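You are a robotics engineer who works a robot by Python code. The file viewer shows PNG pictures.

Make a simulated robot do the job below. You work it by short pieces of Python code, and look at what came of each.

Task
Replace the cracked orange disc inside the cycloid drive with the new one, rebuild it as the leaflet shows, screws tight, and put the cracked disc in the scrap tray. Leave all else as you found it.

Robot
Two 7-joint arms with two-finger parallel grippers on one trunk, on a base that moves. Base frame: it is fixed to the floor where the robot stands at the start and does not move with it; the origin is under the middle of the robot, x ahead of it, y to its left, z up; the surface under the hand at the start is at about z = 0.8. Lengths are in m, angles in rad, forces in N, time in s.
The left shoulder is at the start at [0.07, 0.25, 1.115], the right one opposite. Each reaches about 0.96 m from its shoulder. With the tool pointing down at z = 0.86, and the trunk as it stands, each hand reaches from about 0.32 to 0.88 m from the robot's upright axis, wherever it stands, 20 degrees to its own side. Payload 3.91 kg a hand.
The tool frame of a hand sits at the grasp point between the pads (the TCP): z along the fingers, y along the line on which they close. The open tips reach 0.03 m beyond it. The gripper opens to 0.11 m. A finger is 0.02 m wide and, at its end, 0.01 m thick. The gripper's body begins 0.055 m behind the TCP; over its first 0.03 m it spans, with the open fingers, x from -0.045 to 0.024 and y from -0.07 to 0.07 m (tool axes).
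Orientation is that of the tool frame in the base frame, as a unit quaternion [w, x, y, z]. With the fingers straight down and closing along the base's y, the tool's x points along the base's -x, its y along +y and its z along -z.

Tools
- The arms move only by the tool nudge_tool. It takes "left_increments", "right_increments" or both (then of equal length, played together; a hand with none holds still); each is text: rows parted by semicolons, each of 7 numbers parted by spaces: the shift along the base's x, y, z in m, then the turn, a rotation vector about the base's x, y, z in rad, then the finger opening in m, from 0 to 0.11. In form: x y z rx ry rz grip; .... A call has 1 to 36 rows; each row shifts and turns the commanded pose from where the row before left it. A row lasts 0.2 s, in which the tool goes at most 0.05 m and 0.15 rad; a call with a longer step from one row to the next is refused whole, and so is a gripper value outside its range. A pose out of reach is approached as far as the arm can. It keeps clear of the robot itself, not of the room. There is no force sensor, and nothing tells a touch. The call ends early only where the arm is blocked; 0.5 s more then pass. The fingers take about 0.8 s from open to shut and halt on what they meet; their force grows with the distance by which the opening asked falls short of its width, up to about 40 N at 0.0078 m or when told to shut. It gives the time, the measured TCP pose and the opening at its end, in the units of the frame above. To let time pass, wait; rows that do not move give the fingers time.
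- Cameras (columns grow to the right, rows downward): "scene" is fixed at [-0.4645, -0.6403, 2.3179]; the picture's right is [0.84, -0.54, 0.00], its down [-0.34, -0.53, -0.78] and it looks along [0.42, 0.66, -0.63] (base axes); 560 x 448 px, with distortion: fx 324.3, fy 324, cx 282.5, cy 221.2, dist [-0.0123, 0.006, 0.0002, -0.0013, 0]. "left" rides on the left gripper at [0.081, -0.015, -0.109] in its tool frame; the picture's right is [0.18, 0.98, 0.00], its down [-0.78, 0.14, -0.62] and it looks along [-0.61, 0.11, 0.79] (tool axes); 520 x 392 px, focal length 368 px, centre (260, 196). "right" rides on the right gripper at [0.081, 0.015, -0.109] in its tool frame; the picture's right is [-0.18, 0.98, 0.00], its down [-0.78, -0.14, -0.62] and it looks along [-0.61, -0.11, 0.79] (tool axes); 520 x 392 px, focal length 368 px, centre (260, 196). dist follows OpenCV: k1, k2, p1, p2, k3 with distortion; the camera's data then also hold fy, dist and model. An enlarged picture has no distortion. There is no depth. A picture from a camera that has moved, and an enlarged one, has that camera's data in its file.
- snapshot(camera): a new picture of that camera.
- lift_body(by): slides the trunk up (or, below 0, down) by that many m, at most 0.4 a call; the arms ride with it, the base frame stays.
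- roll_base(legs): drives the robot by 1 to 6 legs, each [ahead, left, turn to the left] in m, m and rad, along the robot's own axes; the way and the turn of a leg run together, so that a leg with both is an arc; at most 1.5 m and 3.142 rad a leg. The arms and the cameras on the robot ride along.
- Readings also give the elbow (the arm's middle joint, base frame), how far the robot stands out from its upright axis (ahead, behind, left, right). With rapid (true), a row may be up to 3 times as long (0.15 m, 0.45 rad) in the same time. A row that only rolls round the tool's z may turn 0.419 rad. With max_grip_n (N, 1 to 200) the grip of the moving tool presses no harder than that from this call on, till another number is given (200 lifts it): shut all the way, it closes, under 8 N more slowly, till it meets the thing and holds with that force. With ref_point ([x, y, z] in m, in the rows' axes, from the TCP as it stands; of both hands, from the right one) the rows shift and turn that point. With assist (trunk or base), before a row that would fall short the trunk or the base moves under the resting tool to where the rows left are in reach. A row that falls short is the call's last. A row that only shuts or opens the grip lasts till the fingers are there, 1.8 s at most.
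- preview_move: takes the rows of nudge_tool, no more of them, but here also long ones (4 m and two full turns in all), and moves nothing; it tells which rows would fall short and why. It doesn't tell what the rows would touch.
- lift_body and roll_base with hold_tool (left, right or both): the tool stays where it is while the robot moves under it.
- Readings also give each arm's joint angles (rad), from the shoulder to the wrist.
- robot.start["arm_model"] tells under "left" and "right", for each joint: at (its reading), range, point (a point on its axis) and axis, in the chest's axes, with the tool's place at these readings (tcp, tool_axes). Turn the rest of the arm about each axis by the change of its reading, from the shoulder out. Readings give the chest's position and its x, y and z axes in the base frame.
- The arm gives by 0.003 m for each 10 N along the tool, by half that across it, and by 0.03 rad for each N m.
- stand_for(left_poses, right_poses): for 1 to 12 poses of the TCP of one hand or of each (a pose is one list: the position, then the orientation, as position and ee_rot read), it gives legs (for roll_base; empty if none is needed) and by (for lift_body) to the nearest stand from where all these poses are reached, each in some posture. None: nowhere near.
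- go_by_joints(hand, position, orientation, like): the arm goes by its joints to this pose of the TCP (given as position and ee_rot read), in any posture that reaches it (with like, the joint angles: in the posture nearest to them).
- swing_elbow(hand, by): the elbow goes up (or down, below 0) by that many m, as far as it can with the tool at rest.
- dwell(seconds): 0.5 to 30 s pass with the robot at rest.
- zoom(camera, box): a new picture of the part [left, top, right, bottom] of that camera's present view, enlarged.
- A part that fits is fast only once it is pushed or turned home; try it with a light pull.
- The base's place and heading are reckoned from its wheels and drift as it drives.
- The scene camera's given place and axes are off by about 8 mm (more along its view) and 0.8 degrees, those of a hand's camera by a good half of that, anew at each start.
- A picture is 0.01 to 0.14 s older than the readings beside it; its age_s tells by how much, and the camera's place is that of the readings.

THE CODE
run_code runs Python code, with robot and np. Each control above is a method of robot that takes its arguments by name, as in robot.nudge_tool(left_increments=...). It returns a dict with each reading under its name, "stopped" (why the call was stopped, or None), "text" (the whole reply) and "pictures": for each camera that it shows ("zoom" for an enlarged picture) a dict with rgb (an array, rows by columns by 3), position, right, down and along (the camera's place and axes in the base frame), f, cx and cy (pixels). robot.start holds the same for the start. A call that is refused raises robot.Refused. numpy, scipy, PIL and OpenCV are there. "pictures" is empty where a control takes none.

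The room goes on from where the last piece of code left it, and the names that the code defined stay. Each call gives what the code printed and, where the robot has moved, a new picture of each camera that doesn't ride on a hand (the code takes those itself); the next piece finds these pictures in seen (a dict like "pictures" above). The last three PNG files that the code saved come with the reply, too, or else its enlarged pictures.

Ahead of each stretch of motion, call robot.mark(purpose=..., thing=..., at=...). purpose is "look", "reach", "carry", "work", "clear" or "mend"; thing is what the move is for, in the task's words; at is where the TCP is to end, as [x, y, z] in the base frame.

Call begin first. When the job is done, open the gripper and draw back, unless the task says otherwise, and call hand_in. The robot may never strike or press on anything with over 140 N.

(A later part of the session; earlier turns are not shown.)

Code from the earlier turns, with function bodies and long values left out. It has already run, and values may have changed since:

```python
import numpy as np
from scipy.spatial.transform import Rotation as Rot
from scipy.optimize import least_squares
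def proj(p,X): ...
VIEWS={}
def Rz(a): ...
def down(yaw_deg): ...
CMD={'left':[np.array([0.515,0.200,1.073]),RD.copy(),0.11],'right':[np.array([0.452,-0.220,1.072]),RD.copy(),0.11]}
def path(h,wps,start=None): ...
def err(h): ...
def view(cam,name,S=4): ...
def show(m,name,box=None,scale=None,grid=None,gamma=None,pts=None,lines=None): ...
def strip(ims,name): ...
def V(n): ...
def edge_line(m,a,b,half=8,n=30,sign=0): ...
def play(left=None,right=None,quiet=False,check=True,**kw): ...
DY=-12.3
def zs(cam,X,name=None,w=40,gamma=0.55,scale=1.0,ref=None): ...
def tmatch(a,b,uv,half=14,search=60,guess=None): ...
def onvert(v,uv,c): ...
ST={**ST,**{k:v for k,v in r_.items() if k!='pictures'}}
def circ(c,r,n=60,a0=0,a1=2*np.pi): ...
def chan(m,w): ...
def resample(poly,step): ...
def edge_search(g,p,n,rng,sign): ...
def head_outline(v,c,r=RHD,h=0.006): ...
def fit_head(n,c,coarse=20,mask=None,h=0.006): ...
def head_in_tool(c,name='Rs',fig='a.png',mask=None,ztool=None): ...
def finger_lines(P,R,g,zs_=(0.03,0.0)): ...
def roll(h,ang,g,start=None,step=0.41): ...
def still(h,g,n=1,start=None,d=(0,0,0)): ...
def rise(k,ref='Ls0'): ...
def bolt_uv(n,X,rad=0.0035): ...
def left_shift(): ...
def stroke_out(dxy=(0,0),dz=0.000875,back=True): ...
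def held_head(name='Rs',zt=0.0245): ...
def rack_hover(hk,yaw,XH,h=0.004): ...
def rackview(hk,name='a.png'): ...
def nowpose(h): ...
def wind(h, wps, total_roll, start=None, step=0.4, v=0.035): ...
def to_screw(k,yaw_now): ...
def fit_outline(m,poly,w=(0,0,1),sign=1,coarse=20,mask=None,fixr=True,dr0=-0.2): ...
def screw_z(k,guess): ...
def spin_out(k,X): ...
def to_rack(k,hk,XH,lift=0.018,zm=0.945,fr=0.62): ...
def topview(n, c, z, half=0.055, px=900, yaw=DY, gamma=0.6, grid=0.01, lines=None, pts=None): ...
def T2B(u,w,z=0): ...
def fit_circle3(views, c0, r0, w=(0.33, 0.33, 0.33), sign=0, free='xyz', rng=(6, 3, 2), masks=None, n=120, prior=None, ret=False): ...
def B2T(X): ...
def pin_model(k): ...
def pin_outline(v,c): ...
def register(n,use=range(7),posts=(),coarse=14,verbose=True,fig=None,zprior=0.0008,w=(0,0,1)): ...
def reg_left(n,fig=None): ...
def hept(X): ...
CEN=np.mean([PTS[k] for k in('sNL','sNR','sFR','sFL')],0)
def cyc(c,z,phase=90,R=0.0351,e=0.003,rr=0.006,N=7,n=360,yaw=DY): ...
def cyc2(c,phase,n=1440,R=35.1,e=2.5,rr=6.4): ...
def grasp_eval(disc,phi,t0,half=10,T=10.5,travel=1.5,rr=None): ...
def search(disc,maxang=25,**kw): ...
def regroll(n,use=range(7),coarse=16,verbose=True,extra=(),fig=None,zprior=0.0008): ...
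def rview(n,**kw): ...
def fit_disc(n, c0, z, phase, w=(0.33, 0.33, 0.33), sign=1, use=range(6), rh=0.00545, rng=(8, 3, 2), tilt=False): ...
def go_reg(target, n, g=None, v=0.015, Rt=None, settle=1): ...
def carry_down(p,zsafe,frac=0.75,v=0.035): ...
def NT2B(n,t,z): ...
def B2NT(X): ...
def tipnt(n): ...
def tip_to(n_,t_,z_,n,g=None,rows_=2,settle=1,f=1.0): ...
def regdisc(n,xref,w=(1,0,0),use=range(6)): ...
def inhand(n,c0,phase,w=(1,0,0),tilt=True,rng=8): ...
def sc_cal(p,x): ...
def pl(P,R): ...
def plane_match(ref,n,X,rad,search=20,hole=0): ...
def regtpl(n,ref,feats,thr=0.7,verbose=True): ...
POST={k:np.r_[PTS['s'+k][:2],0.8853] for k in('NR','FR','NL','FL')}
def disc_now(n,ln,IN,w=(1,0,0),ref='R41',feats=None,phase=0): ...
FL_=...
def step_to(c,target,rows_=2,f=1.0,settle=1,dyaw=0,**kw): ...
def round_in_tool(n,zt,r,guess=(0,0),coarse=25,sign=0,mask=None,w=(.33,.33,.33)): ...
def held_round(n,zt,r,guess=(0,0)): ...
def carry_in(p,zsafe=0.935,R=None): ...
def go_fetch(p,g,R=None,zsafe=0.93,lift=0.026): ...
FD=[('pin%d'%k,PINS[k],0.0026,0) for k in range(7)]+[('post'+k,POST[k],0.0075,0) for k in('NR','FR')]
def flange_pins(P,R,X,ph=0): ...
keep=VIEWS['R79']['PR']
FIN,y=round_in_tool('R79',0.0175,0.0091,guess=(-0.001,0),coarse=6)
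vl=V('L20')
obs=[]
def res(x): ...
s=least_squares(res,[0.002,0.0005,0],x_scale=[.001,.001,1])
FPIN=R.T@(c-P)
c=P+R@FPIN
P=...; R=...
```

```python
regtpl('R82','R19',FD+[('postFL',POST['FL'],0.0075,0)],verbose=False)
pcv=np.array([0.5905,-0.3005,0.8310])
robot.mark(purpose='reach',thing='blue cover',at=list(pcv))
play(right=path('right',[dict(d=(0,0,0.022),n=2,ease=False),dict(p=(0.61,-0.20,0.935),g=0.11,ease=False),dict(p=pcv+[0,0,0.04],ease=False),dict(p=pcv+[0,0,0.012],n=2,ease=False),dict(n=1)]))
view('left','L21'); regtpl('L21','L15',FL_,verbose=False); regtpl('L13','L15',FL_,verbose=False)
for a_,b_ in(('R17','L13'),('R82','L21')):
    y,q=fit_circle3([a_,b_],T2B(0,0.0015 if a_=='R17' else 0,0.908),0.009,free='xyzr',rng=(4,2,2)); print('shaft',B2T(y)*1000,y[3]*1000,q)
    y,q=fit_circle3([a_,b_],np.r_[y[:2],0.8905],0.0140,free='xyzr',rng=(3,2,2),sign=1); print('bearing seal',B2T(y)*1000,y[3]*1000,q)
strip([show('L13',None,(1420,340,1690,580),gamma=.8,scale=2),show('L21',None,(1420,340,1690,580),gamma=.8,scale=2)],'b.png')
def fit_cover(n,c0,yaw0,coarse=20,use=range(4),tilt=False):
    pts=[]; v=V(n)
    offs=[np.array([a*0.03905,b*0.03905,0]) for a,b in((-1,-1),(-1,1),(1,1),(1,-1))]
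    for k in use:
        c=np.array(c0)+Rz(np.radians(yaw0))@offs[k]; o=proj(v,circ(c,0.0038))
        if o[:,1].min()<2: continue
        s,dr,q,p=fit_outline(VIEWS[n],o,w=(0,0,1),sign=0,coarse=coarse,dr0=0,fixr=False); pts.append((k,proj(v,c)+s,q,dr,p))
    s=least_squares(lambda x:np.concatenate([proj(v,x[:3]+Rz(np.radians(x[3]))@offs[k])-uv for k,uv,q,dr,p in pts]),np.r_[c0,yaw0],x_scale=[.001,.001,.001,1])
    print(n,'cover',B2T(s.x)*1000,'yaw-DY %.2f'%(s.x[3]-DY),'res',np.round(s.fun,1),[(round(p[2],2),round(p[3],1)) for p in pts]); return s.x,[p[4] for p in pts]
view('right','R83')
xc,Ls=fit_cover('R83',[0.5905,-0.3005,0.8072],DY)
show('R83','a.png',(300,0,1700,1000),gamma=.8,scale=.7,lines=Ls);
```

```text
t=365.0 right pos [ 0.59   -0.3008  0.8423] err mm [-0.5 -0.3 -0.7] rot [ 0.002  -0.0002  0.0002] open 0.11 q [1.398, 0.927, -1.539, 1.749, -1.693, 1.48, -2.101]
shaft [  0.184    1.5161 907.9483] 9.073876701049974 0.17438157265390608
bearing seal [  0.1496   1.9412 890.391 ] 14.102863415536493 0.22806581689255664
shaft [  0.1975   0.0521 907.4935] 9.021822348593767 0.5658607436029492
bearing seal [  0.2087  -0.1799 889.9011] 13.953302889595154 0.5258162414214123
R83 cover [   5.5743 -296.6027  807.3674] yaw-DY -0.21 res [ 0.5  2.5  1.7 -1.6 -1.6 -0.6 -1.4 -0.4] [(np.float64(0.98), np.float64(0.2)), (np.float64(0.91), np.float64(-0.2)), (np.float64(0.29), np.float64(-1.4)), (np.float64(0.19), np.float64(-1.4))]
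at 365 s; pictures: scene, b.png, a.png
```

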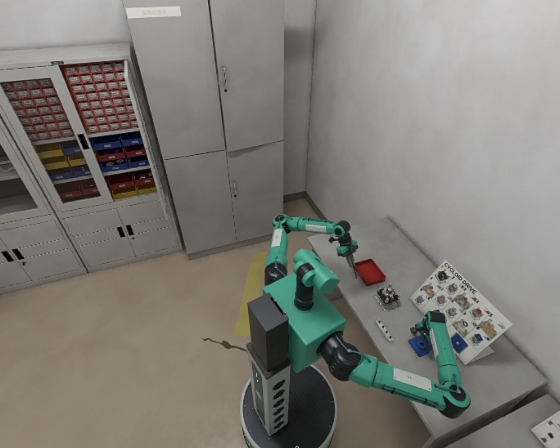

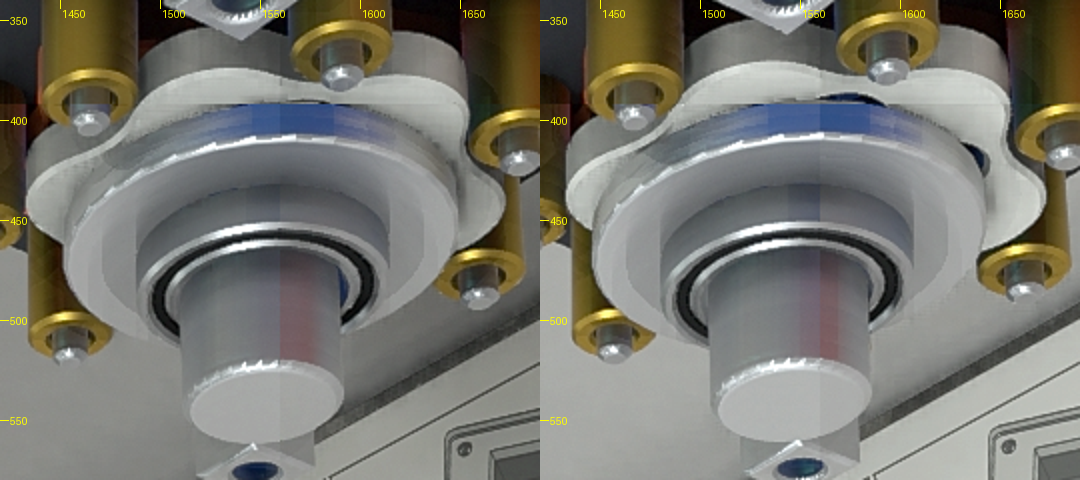

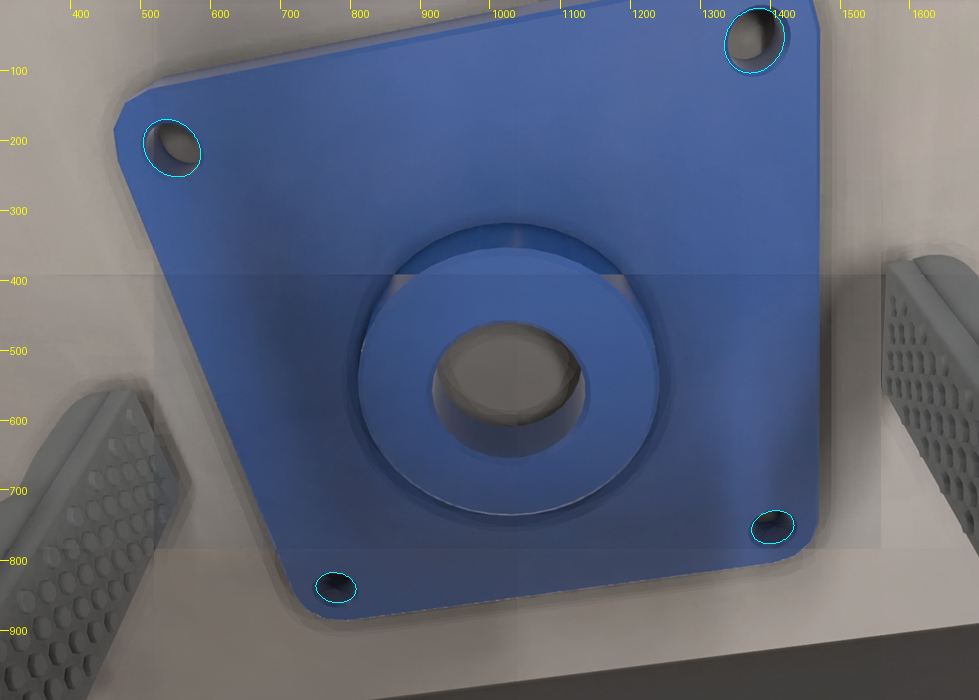

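```python
import inspect
print(CMD)
from PIL import Image
Image.fromarray(np.zeros((8,8,3),np.uint8)).save('blank.png')
```

```text
{'left': [array([0.4875, 0.1591, 1.0649]), array([[-0.0755,  0.9962,  0.0436],
       [ 0.8627,  0.0872, -0.4981],
       [-0.5   ,  0.    , -0.866 ]]), np.float64(0.0)], 'right': [array([ 0.5905, -0.3005,  0.843 ]), array([[-0.977,  0.213,  0.   ],
       [ 0.213,  0.977,  0.   ],
       [ 0.   ,  0.   , -1.   ]]), np.float64(0.11)]}
at 365 s; pictures: blank.png
```

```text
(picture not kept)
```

```python
view('right','R84')
show('R84','a.png',box=(0,0,2080,1568),gamma=0.7)
```

```text
at 365 s; pictures: a.png
```

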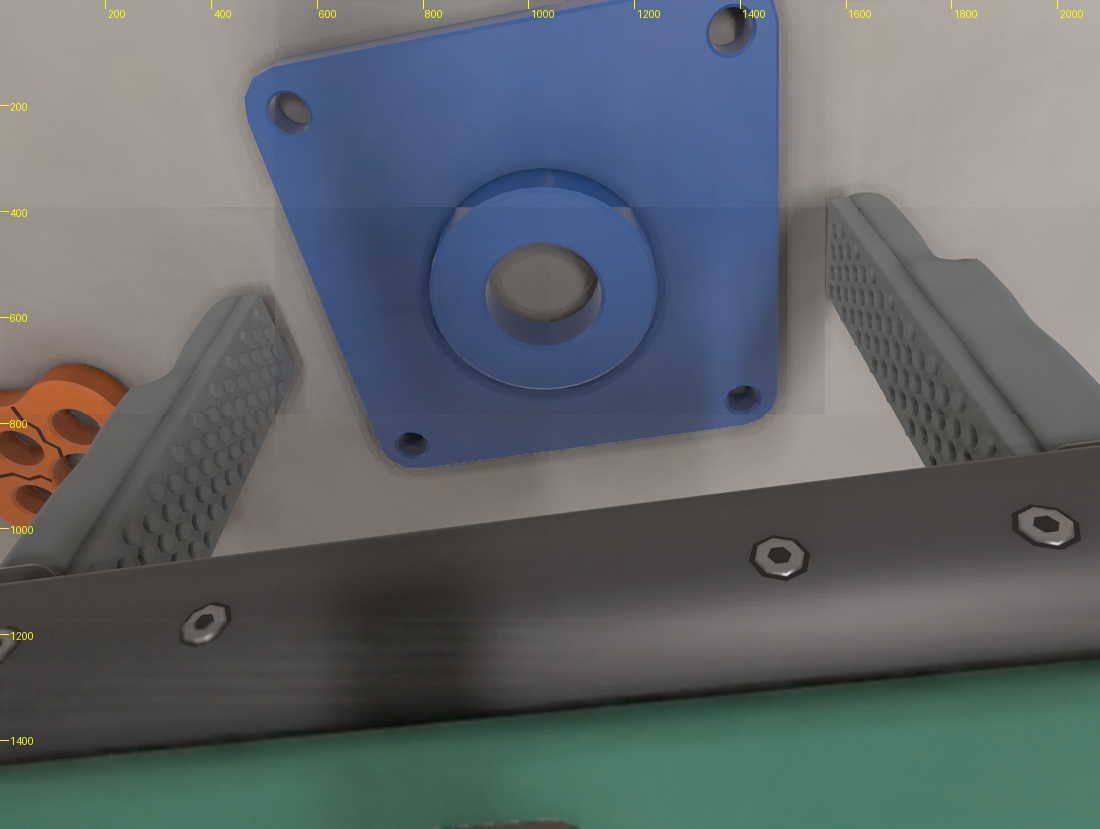

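```python
print(xc, pcv, err('right'))
x2,_=fit_cover('R84',xc[:3],xc[3])
print(x2)
P,R=nowpose('right'); print(P, Rot.from_matrix(R@down(DY).T).as_rotvec())
print(R.T@(x2[:3]-P)*1000)
Image.fromarray(np.zeros((8,8,3),np.uint8)).save('blank.png')
```

```text
[  0.5893  -0.3007   0.8074 -12.5091] [ 0.5905 -0.3005  0.831 ] (array([-0.5, -0.3, -0.7]), array([ 0.002 , -0.0002,  0.0002]))
R84 cover [   5.2923 -296.4193  807.7828] yaw-DY -0.20 res [ 0.1  0.5  0.2  0.2  0.6 -0.7 -1.1 -0.2] [(np.float64(0.91), np.float64(-0.2)), (np.float64(0.85), np.float64(0.1)), (np.float64(0.26), np.float64(-1.6)), (np.float64(0.18), np.float64(-1.6))]
[  0.5891  -0.3005   0.8078 -12.5009]
[ 0.5909 -0.3016  0.8425] [ 0.002   0.0002 -0.0015]
[ 1.9644  0.66   34.7122]
at 365 s; pictures: blank.png
```

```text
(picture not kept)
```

```python
robot.mark(purpose='reach',thing='blue cover',at=[0.5897,-0.3003,0.8315])
pcv=np.array([0.5897,-0.3003,0.8315])
rws=path('right',[dict(p=pcv,n=2,ease=False,g=0.106),dict(n=1,g=0.0,gnow=True)])
r=play(right=rws,max_grip_n=35)
print(err('right'),ST['right_opening'])
view('right','R85'); x3,pp=fit_cover('R85',x2[:3],x2[3])
P,R=nowpose('right'); print(R.T@(x3[:3]-P)*1000)
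show('R85','a.png',box=(0,0,2080,1200),gamma=0.7,lines=pp)
```

```text
t=366.7 right pos [ 0.5887 -0.2981  0.8307] err mm [-1.   2.2 -0.8] rot [0.0024 0.0038 0.0002] open 0.0929 q [1.382, 0.925, -1.545, 1.749, -1.705, 1.466, -2.098]
(array([-1. ,  2.2, -0.8]), array([0.0024, 0.0038, 0.0002])) 0.0929
R85 cover [   4.9399 -296.102   807.7714] yaw-DY -0.16 res [ 0.7  0.7  0.2 -0.5  0.  -0.5 -1.3  0.3] [(np.float64(0.89), np.float64(-0.2)), (np.float64(0.59), np.float64(0.1)), (np.float64(0.15), np.float64(-1.7)), (np.float64(0.24), np.float64(-1.6))]
[-0.2891 -0.0392 24.1658]
at 367 s; pictures: scene, a.png
```

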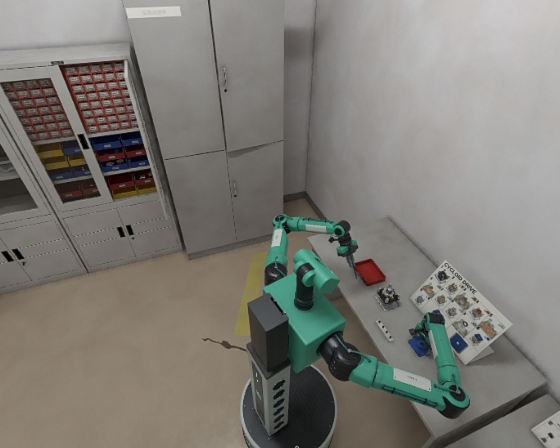

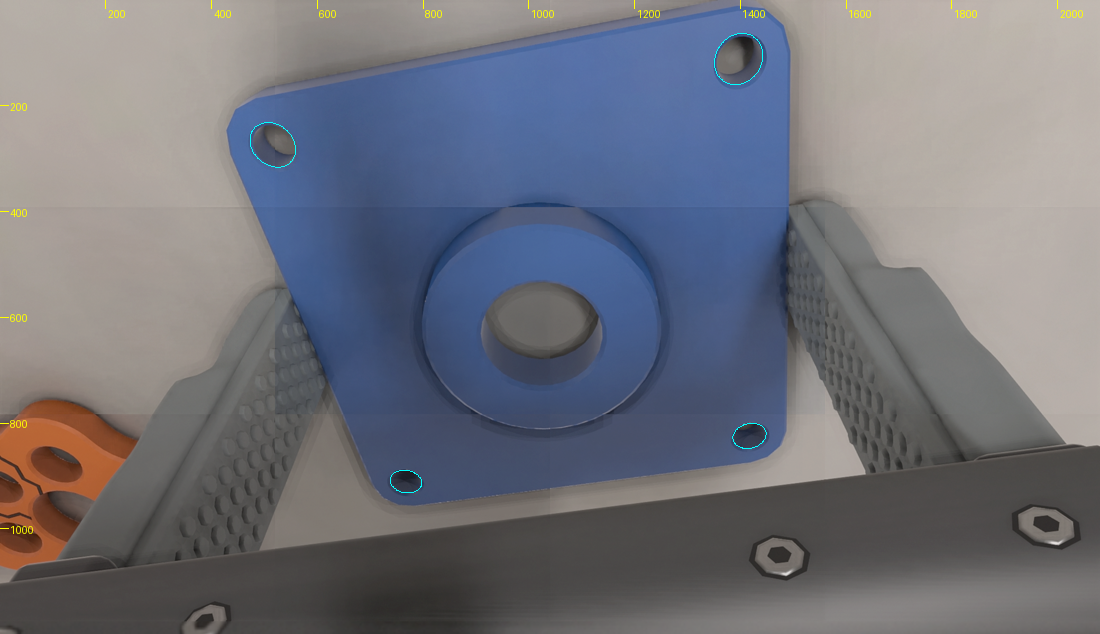

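```python
view('left','Lc0')
v=V('Lc0'); u=proj(v,np.r_[CEN[:2],0.87]); print(u)
show('Lc0','a.png',box=(u[0]-380,u[1]-320,u[0]+380,u[1]+320),gamma=0.7)
print(POST, [f[0] for f in FD],[f[0] for f in FL_])
print([k for k in VIEWS.keys()])
```

```text
[1543.1321  421.3271]
{'NR': array([ 0.6006, -0.0395,  0.8853]), 'FR': array([ 0.6769, -0.0562,  0.8853]), 'NL': array([0.6172, 0.0368, 0.8853]), 'FL': array([0.6935, 0.02  , 0.8853])} ['pin0', 'pin1', 'pin2', 'pin3', 'pin4', 'pin5', 'pin6', 'postNR', 'postFR'] ['postNL', 'postFL', 'postNR', 'bNR', 'bNL']
['L0', 'R0', 'L1', 'R1', 'R2', 'R3', 'L2', 'R4', 'L3', 'R5', 'L1b', 'L4', 'R6', 'L5', 'R7', 'R8', 'L6', 'R9', 'Lz', 'Rz', 'Rl', 'Rh', 'Lh', 'L7', 'L8', 'L9', 'R10', 'Rs', 'Ls', 'Ls0', 'Lb', 'Ra', 'La', 'Rb', 'R11', 'L10', 'R12', 'R13', 'L11', 'R14', 'L12', 'R15', 'R16', 'R17', 'L13', 'R18', 'R19', 'L14', 'R20', 'R21', 'R22', 'R23', 'L15', 'R24', 'R25', 'R26', 'R27', 'R28', 'R29', 'R30', 'L16', 'R31', 'R32', 'R33', 'R34', 'R35', 'R36', 'R37', 'R38', 'R39', 'R40', 'R41', 'R42', 'R43', 'R44', 'R45', 'R46', 'L17', 'R47', 'R48', 'R49', 'R50', 'R51', 'L18', 'R52', 'L19', 'R53', 'R54', 'R55', 'R56', 'R57', 'R58', 'R59', 'R60', 'R61', 'R62', 'R63', 'R64', 'R65', 'R66', 'R67', 'R68', 'R69', 'R70', 'R71', 'R72', 'R73', 'R74', 'R75', 'R76', 'R77', 'R78', 'R79', 'L20', 'R80', 'R81', 'R82', 'L21', 'R83', 'R84', 'R85', 'Lc0']
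at 367 s; pictures: a.png
```

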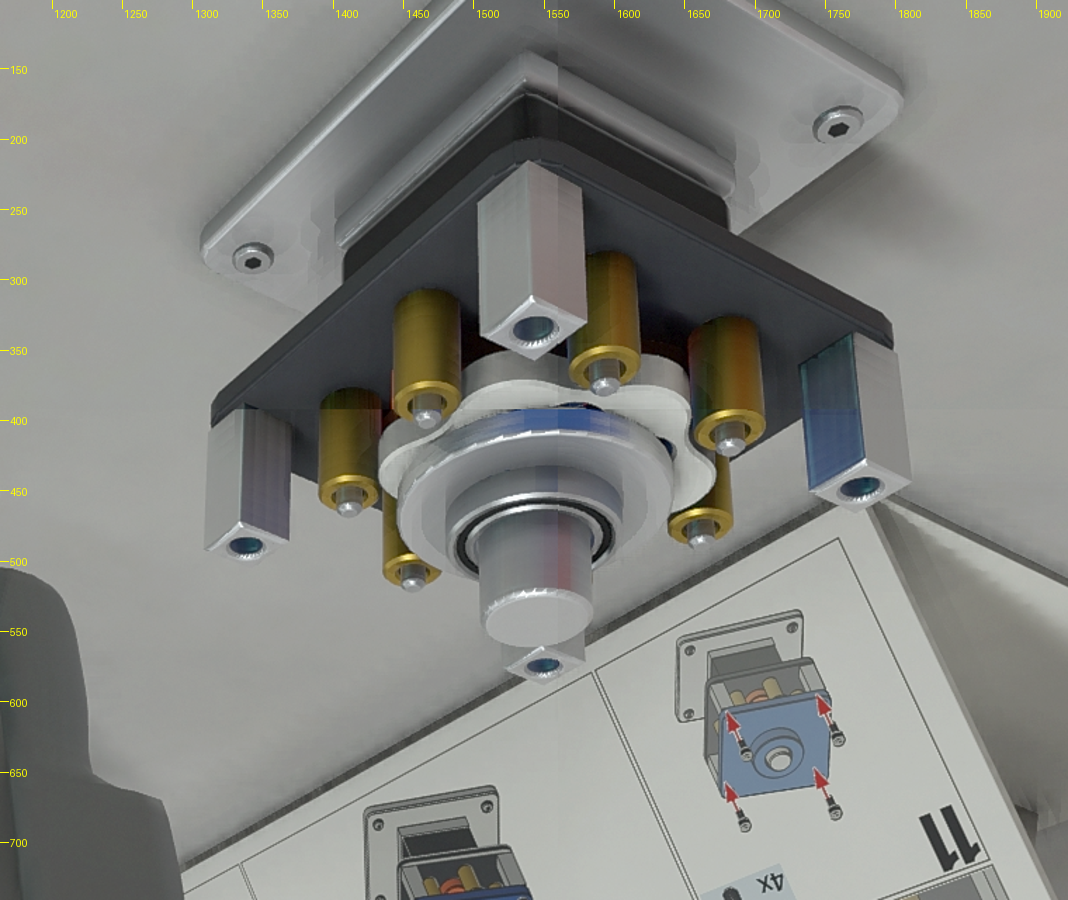

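```python
show('Lc0','a.png',box=(1100,400,2080,1200),gamma=0.8)
z=robot.zoom(camera='scene',box=[405,255,520,365])['pictures']['zoom']
Image.fromarray(z['rgb']).resize((z['rgb'].shape[1]*2,z['rgb'].shape[0]*2),Image.BICUBIC).save('b.png')
import os; print(sorted(os.listdir('.'))[:100])
```

```text
['.link', '.mark', '.new', '.shown', 'a.png', 'b.png', 'blank.png', 'c.png', 'l.png', 'left.png', 'now.json', 'pics', 'printed.txt', 'r.png', 'right.png']
at 367 s; pictures: a.png, b.png
```

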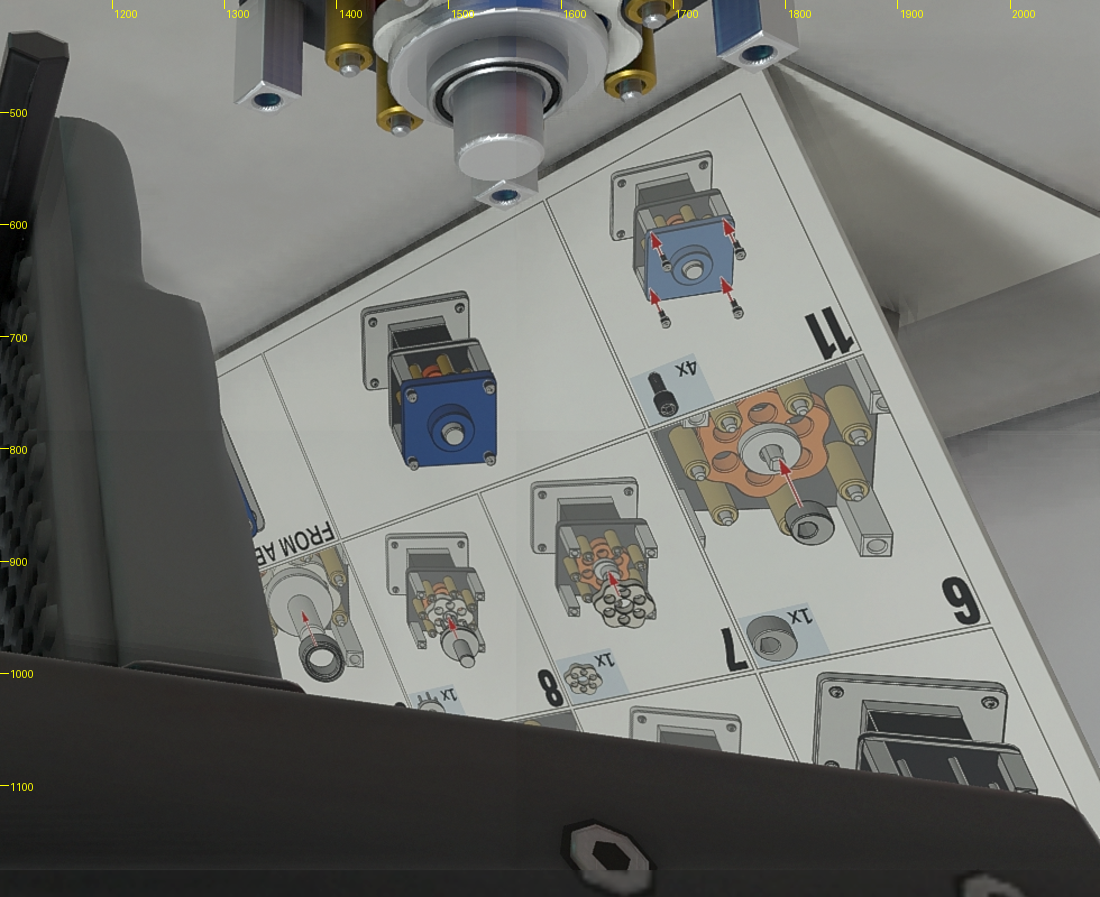

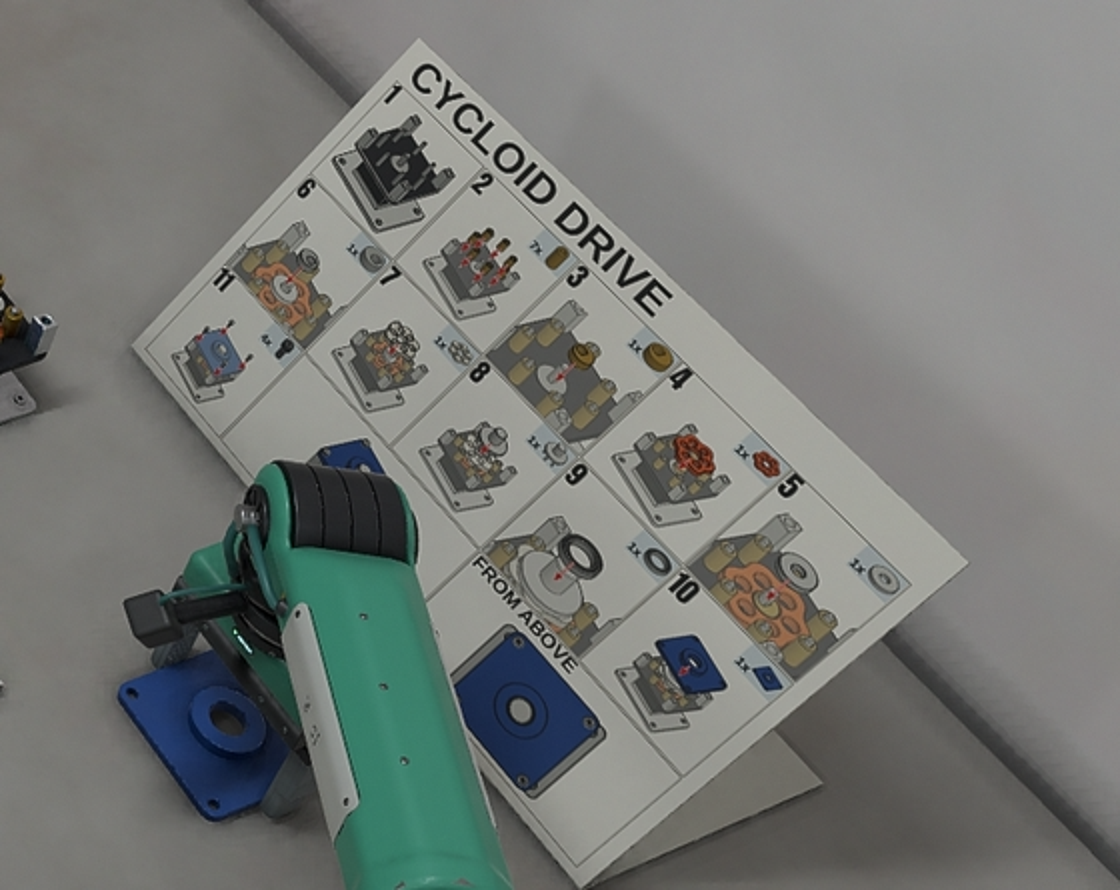

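```python
tgt=np.r_[CEN[0],CEN[1],0.9445]
robot.mark(purpose='carry',thing='blue cover',at=[CEN[0],CEN[1],0.9175])
P0=CMD['right'][0]; Rc=down(DY+0.1)
rws=path('right',[dict(d=(0,0,0.02),n=2,ease=False),
  dict(p=np.r_[P0[:2]+0.15*(tgt-P0)[:2],0.91],ease=False,v=0.04),
  dict(p=np.r_[P0[:2]+0.45*(tgt-P0)[:2],0.958],ease=False,v=0.04,R=Rc),
  dict(p=np.r_[P0[:2]+0.93*(tgt-P0)[:2],0.958],ease=False,v=0.036),
  dict(p=tgt+[0,0,0.006],n=2,ease=False),dict(p=tgt,n=2,ease=False),dict(n=1)])
print(len(rws))
r=play(right=rws)
view('right','R86'); view('left','Lc1')
a=show('R86',None,box=(200,0,1800,1200),gamma=0.7,scale=0.6)
b=show('Lc1',None,box=(1160,60,1960,860),gamma=0.7,scale=0.9)
strip([a,b],'a.png')
```

```text
16
t=370.2 right pos [ 0.6471 -0.0068  0.9424] err mm [ 0.   2.9 -2.1] rot [ 0.0006  0.006  -0.0015] open 0.0929 q [1.576, 0.253, -1.504, 1.367, -1.58, 1.635, -1.813]
at 370 s; pictures: scene, a.png
```

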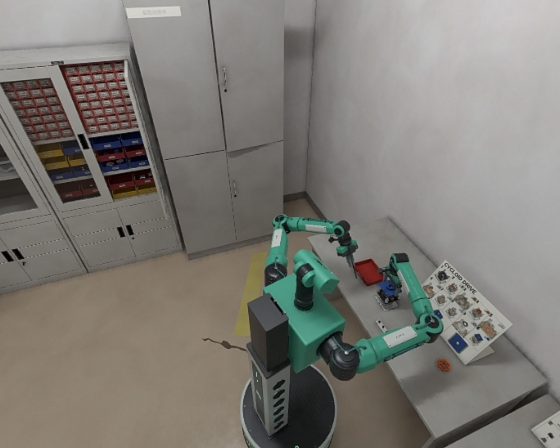

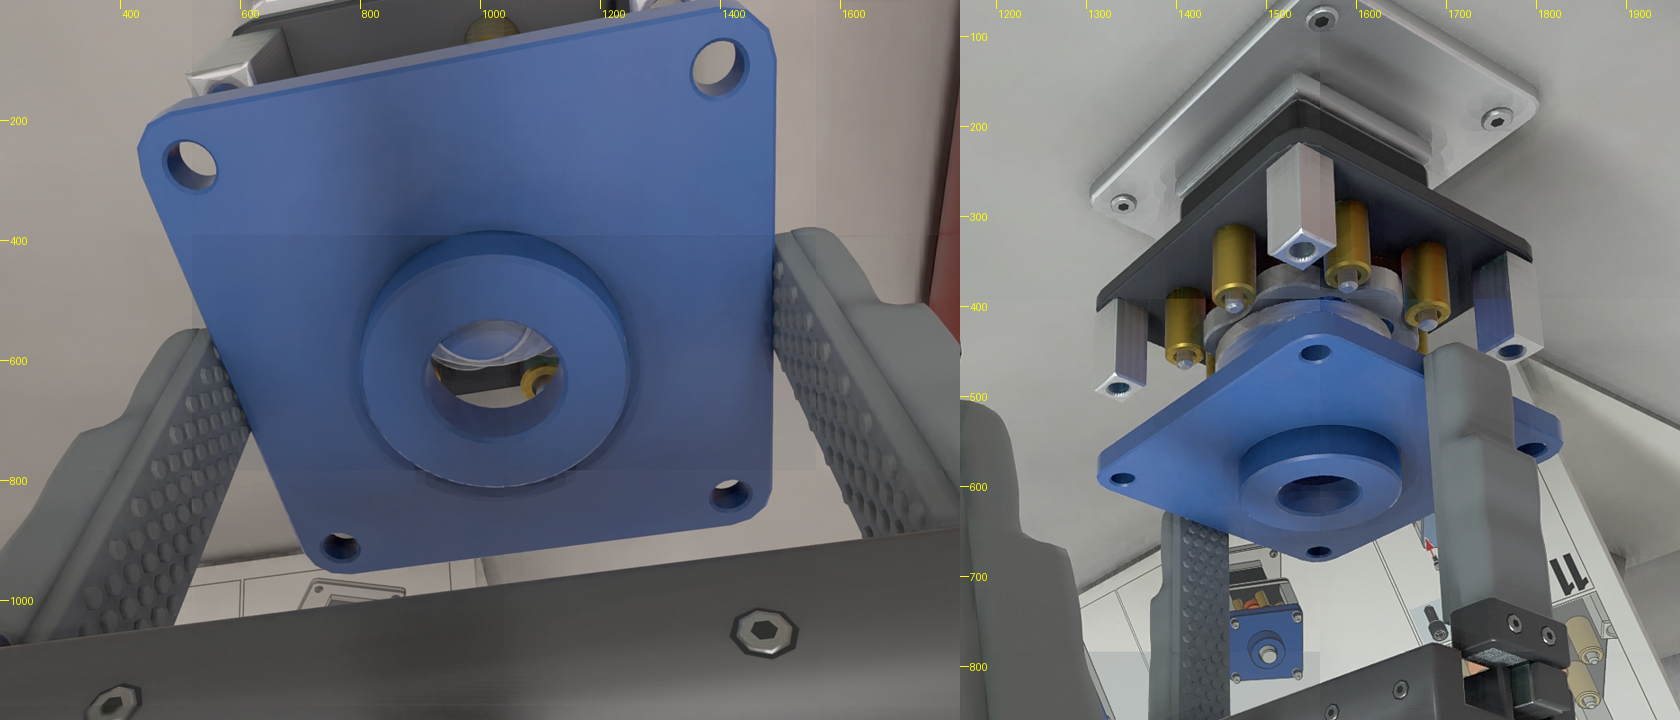

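```python
regtpl('Lc0','L15',FL_); regtpl('Lc1','L15',FL_)
P,R=nowpose('right'); cg=P+R@np.array([-0.0003,0,0.0242]); print(B2T(cg)*1000)
xl,pl=fit_cover('Lc1',cg,DY,coarse=12,use=[0,1,3])
xr,pr=fit_cover('R86',cg,DY,coarse=12)
v=V('Lc1')
ims=[]
offs=[np.array([a*0.03905,b*0.03905,0]) for a,b in((-1,-1),(-1,1),(1,1),(1,-1))]
for k in range(4):
    c=xl[:3]+Rz(np.radians(xl[3]))@offs[k]; u=proj(v,c)
    ims.append(show('Lc1',None,(u[0]-35,u[1]-30,u[0]+35,u[1]+30),scale=5,gamma=0.6,lines=[proj(v,circ(c,0.0038))]))
strip(ims,'a.png')
ims=[]
for k,p in POST.items():
    u=proj(V('Lc0'),p); ims.append(show('Lc0',None,(u[0]-45,u[1]-35,u[0]+45,u[1]+35),scale=4,gamma=0.8,lines=[proj(V('Lc0'),circ(p,0.003))]))
strip(ims,'b.png')
```

```text
Lc0 corr [-0.22 -0.4  -0.82 -0.2   0.19 -0.01] [('postNL', 0.98, -0.1, -0.1), ('postFL', 0.92, 0.0, -0.0), ('postNR', 0.96, 0.0, -0.1), ('bNR', 0.97, 0.0, 0.0), ('bNL', 0.96, -0.0, 0.2)]
Lc1 corr [ 0.18 -0.84 -0.74  0.96 -0.14 -0.4 ] [('postNL', 0.92, 0.0, 0.3), ('postFL', 0.85, -0.3, -0.0), ('postNR', 0.94, 0.1, -0.1), ('bNR', 0.97, 0.2, -0.1), ('bNL', 0.98, 0.0, -0.1)]
[  0.7786   2.0727 918.0132]
Lc1 cover [  0.0409   3.3794 918.6996] yaw-DY -0.19 res [-0.7  0.3  0.3  0.5  0.3 -0.9] [(np.float64(0.18), np.float64(-0.9)), (np.float64(0.13), np.float64(-1.0)), (np.float64(0.16), np.float64(0.5))]
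R86 cover [  1.0275   2.0855 917.8371] yaw-DY -0.09 res [-1.8  1.2  0.7  0.8  1.1  0.5  0.2 -3.3] [(np.float64(0.44), np.float64(-0.7)), (np.float64(0.47), np.float64(-0.2)), (np.float64(0.33), np.float64(-1.7)), (np.float64(0.52), np.float64(1.7))]
at 370 s; pictures: a.png, b.png
```

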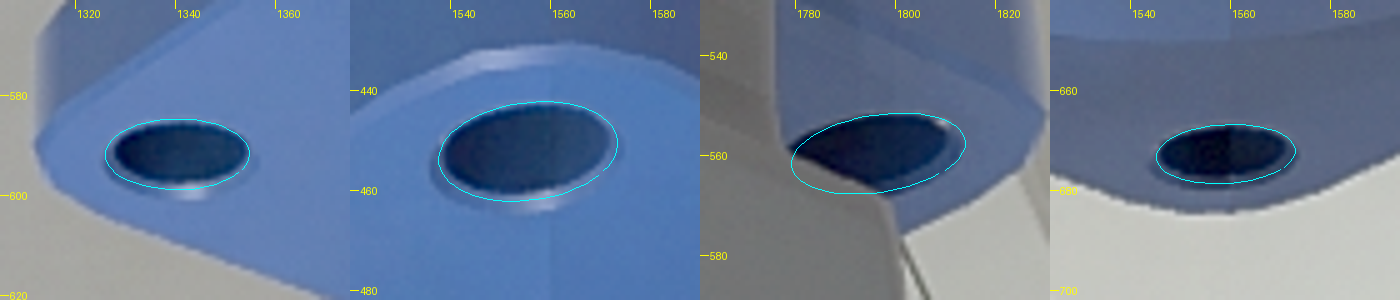

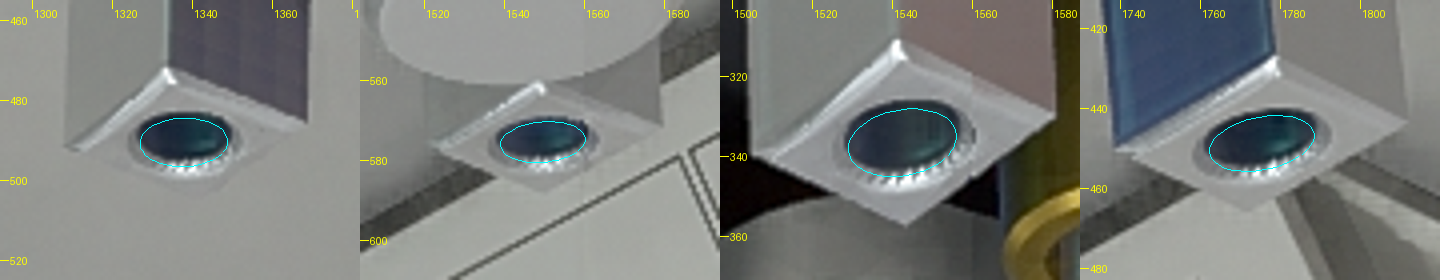

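```python
Rt=Rz(np.radians(DY))
d=Rt@np.array([-0.0003,-0.0024,0])
rws=path('right',[dict(d=d+[0,0,-0.002],n=1,R=down(DY+0.25)),dict(d=(0,0,-0.015),n=3,ease=False),dict(n=1)])
r=play(right=rws)
view('right','R87'); view('left','Lc2')
regtpl('Lc2','L15',FL_)
P,R=nowpose('right'); cg=P+R@np.array([-0.0003,0,0.0242]); print(B2T(cg)*1000)
xl,pl=fit_cover('Lc2',cg,DY,coarse=12,use=[0,1,3])
xr,pr=fit_cover('R87',cg,DY,coarse=12)
a=show('R87',None,box=(200,0,1800,1200),gamma=0.7,scale=0.6,lines=pr)
b=show('Lc2',None,box=(1160,60,1960,860),gamma=0.7,scale=0.9,lines=pl)
strip([a,b],'a.png')
```

```text
t=371.4 right pos [ 0.6472 -0.0103  0.9256] err mm [ 0.9  1.7 -1.9] rot [ 0.0006  0.006  -0.0042] open 0.0929 q [1.553, 0.262, -1.517, 1.377, -1.595, 1.614, -1.812]
Lc2 corr [-0.2  -0.37 -0.21  0.97 -0.21  0.09] [('postNL', 0.76, -0.2, 0.2), ('bNR', 0.96, 0.2, -0.2), ('bNL', 0.98, -0.0, 0.0)]
[  0.7082  -1.1522 901.927 ]
Lc2 cover [ -0.7338   0.8624 902.494 ] yaw-DY -0.19 res [-0.8  0.2  0.4  0.6  0.4 -1. ] [(np.float64(0.08), np.float64(-0.8)), (np.float64(0.15), np.float64(-0.9)), (np.float64(0.12), np.float64(0.5))]
R87 cover [  0.8724  -1.0553 901.6824] yaw-DY -0.15 res [-0.9 -0.7 -0.2  1.3  1.2 -0.5  0.3 -0.5] [(np.float64(0.52), np.float64(-0.7)), (np.float64(0.89), np.float64(-0.1)), (np.float64(0.32), np.float64(-1.7)), (np.float64(0.29), np.float64(-1.6))]
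at 371 s; pictures: scene, a.png
```

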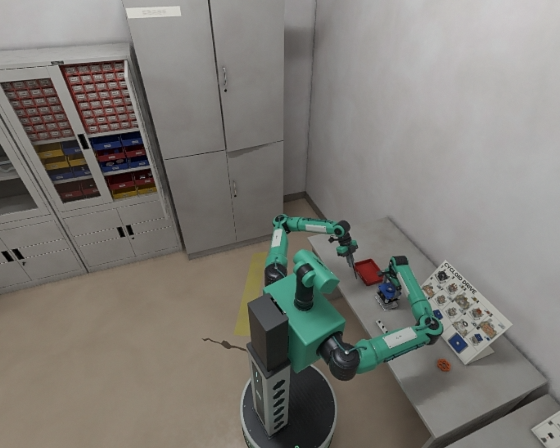

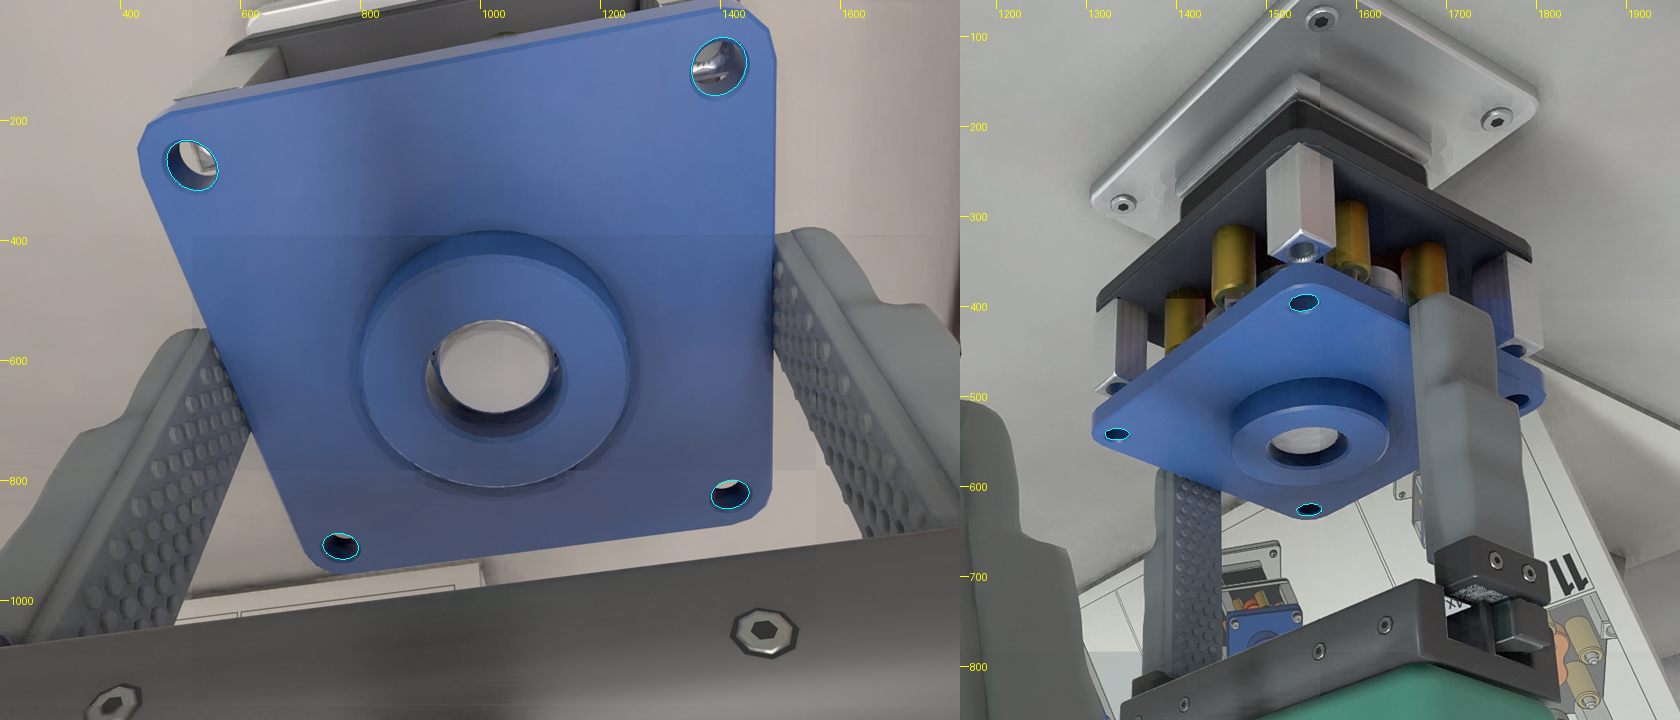

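```python
v=V('R87')
sh=T2B(0.0002,0.00005,0.9077)
# find boss parameters in the right view
cb=xr[:3]+[0,0,0.007]
u=proj(v,cb)
lines=[proj(v,circ(cb,0.010)),proj(v,circ(cb,0.020)),proj(v,circ(sh,0.008))]
a=show('R87',None,(u[0]-260,u[1]-260,u[0]+260,u[1]+240),scale=1.8,gamma=0.7,lines=lines)
vl=V('Lc2'); u=proj(vl,cb)
lines=[proj(vl,circ(cb,0.010)),proj(vl,circ(cb,0.020)),proj(vl,circ(sh,0.008))]
b=show('Lc2',None,(u[0]-110,u[1]-110,u[0]+110,u[1]+110),scale=4,gamma=0.7,lines=lines)
strip([a,b],'a.png')
```

```text
at 371 s; pictures: a.png
```

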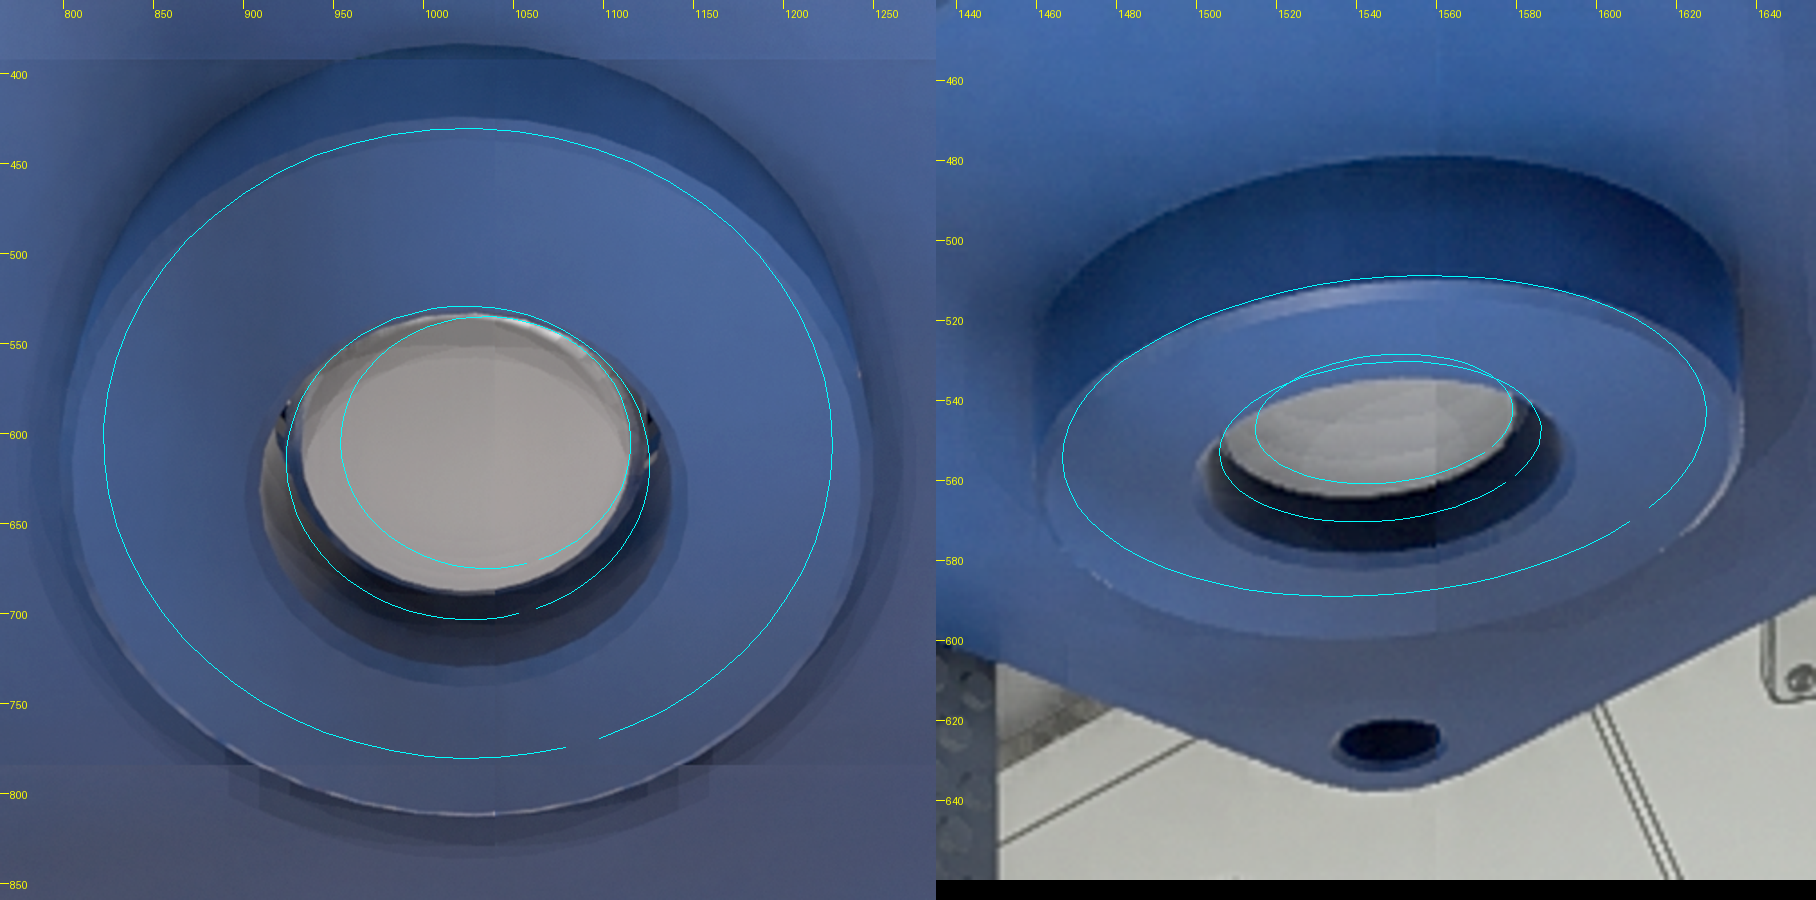

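```python
lower=lambda uv,nn: nn[:,1]>-0.15
for nm in ['R87','Lc2']:
    s_,q=fit_circle3([nm],T2B(0.0005,-0.0005,0.9077),0.0092,sign=-1,free='xyr',rng=(14,6,3,2) if nm[0]=='R' else (6,3,2),masks=[lower])
    print(nm,'shaft',B2T(s_[:3])*1000,s_[3]*1000,q)
    globals()['sh_'+nm]=s_
zb=0.9105
for nm in ['R87','Lc2']:
    b_,q=fit_circle3([nm],T2B(0.0005,-0.0005,zb),0.011,w=(0,0,1),sign=1,free='xyr',rng=(8,4,2) if nm[0]=='R' else (4,3,2),masks=[lower])
    print(nm,'bore',B2T(b_[:3])*1000,b_[3]*1000,q)
    globals()['bo_'+nm]=b_
ims=[]
for nm,hw,sc in(('R87',150,3),('Lc2',62,7)):
    v=V(nm); s_=globals()['sh_'+nm]; b_=globals()['bo_'+nm]; u=proj(v,b_[:3])
    ims.append(show(nm,None,(u[0]-hw,u[1]-hw*.85,u[0]+hw,u[1]+hw*.85),scale=sc,gamma=0.6,lines=[proj(v,circ(s_[:3],s_[3])),proj(v,circ(b_[:3],b_[3]))]))
strip(ims,'a.png')
```

```text
R87 shaft [  0.4415  -1.0983 907.7   ] 9.09276971519223 0.09553526416917976
Lc2 shaft [ -0.1001  -0.9267 907.7   ] 9.028744454316083 0.07455222553434646
R87 bore [ -0.6304  -0.6507 910.5   ] 11.490456819767939 0.6871012629126743
Lc2 bore [  1.0831  -1.0313 910.5   ] 10.987385669136616 0.10832951382184566
at 371 s; pictures: a.png
```

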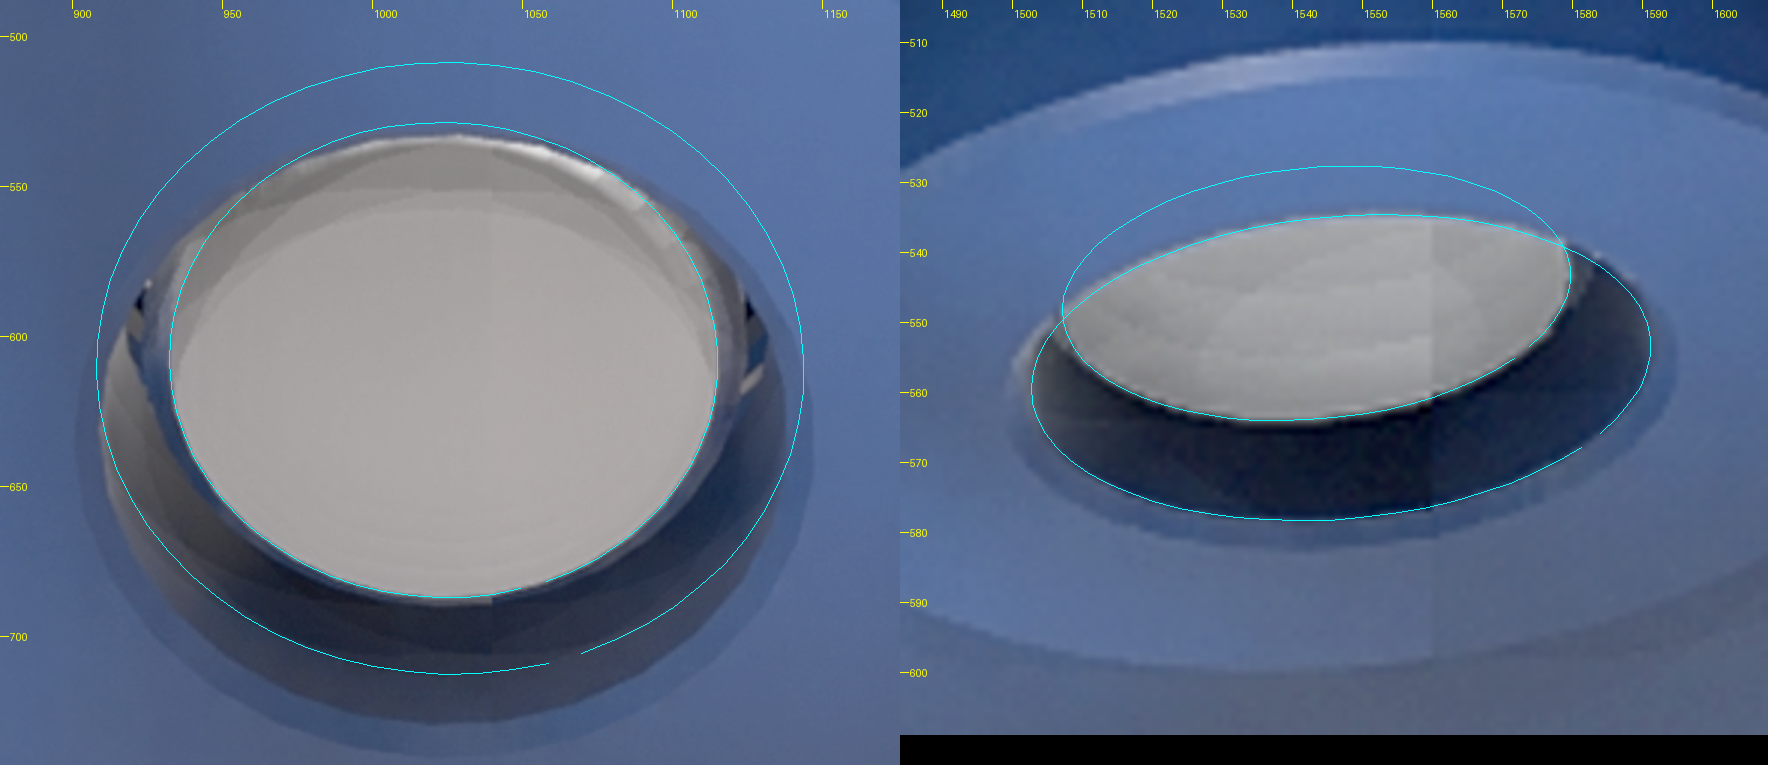

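```python
d=Rt@np.array([-0.0003,0.0004,0])
rws=path('right',[dict(d=d+[0,0,-0.003],n=1,R=down(DY+0.35)),dict(d=(0,0,-0.0045),n=2,ease=False),dict(n=1)])
r=play(right=rws)
view('right','R88'); view('left','Lc3')
regtpl('Lc3','L15',FL_)
P,R=nowpose('right'); cg=P+R@np.array([-0.0003,0,0.0242]); print(B2T(cg)*1000)
xl,pl=fit_cover('Lc3',cg,DY,coarse=12,use=[0,1,3])
xr,pr=fit_cover('R88',cg,DY,coarse=12)
def holes(nm,x,hw=70,sc=3.2,ks=(0,1),gamma=0.6):
    v=V(nm); ims=[]
    for k in ks:
        c=x[:3]+Rz(np.radians(x[3]))@offs[k]; u=proj(v,c)
        pz=np.r_[c[:2],0.8853]
        ims.append(show(nm,None,(u[0]-hw,u[1]-hw,u[0]+hw,u[1]+hw),scale=sc,gamma=gamma,lines=[proj(v,circ(pz,0.003))]))
    return ims
strip(holes('R88',xr,sc=5),'a.png')
show('Lc3','b.png',box=(1260,200,1860,700),gamma=0.7,scale=1.8)
```

```text
t=372.5 right pos [ 0.6469 -0.0093  0.9188] err mm [ 0.8  2.3 -1.2] rot [0.0004 0.004  0.0043] open 0.0929 q [1.545, 0.26, -1.522, 1.377, -1.602, 1.607, -1.82]
Lc3 corr [-0.02 -0.3  -0.45  0.35  0.06 -0.05] [('bNR', 0.97, 0.1, -0.2), ('bNL', 0.98, -0.1, 0.1)]
[  0.1258  -0.938  894.696 ]
Lc3 cover [ -1.2666   1.5079 895.3293] yaw-DY 0.33 res [-0.9  0.1  0.4  0.7  0.4 -0.9] [(np.float64(0.07), np.float64(-0.8)), (np.float64(0.14), np.float64(-0.9)), (np.float64(0.16), np.float64(0.6))]
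R88 cover [  0.2646  -0.9122 894.4839] yaw-DY 0.43 res [-0.8  0.4  0.6  0.7  0.4 -0.7 -0.1 -0.8] [(np.float64(0.58), np.float64(-0.8)), (np.float64(0.58), np.float64(-0.1)), (np.float64(0.18), np.float64(-1.8)), (np.float64(0.23), np.float64(-1.8))]
at 372 s; pictures: scene, a.png, b.png
```

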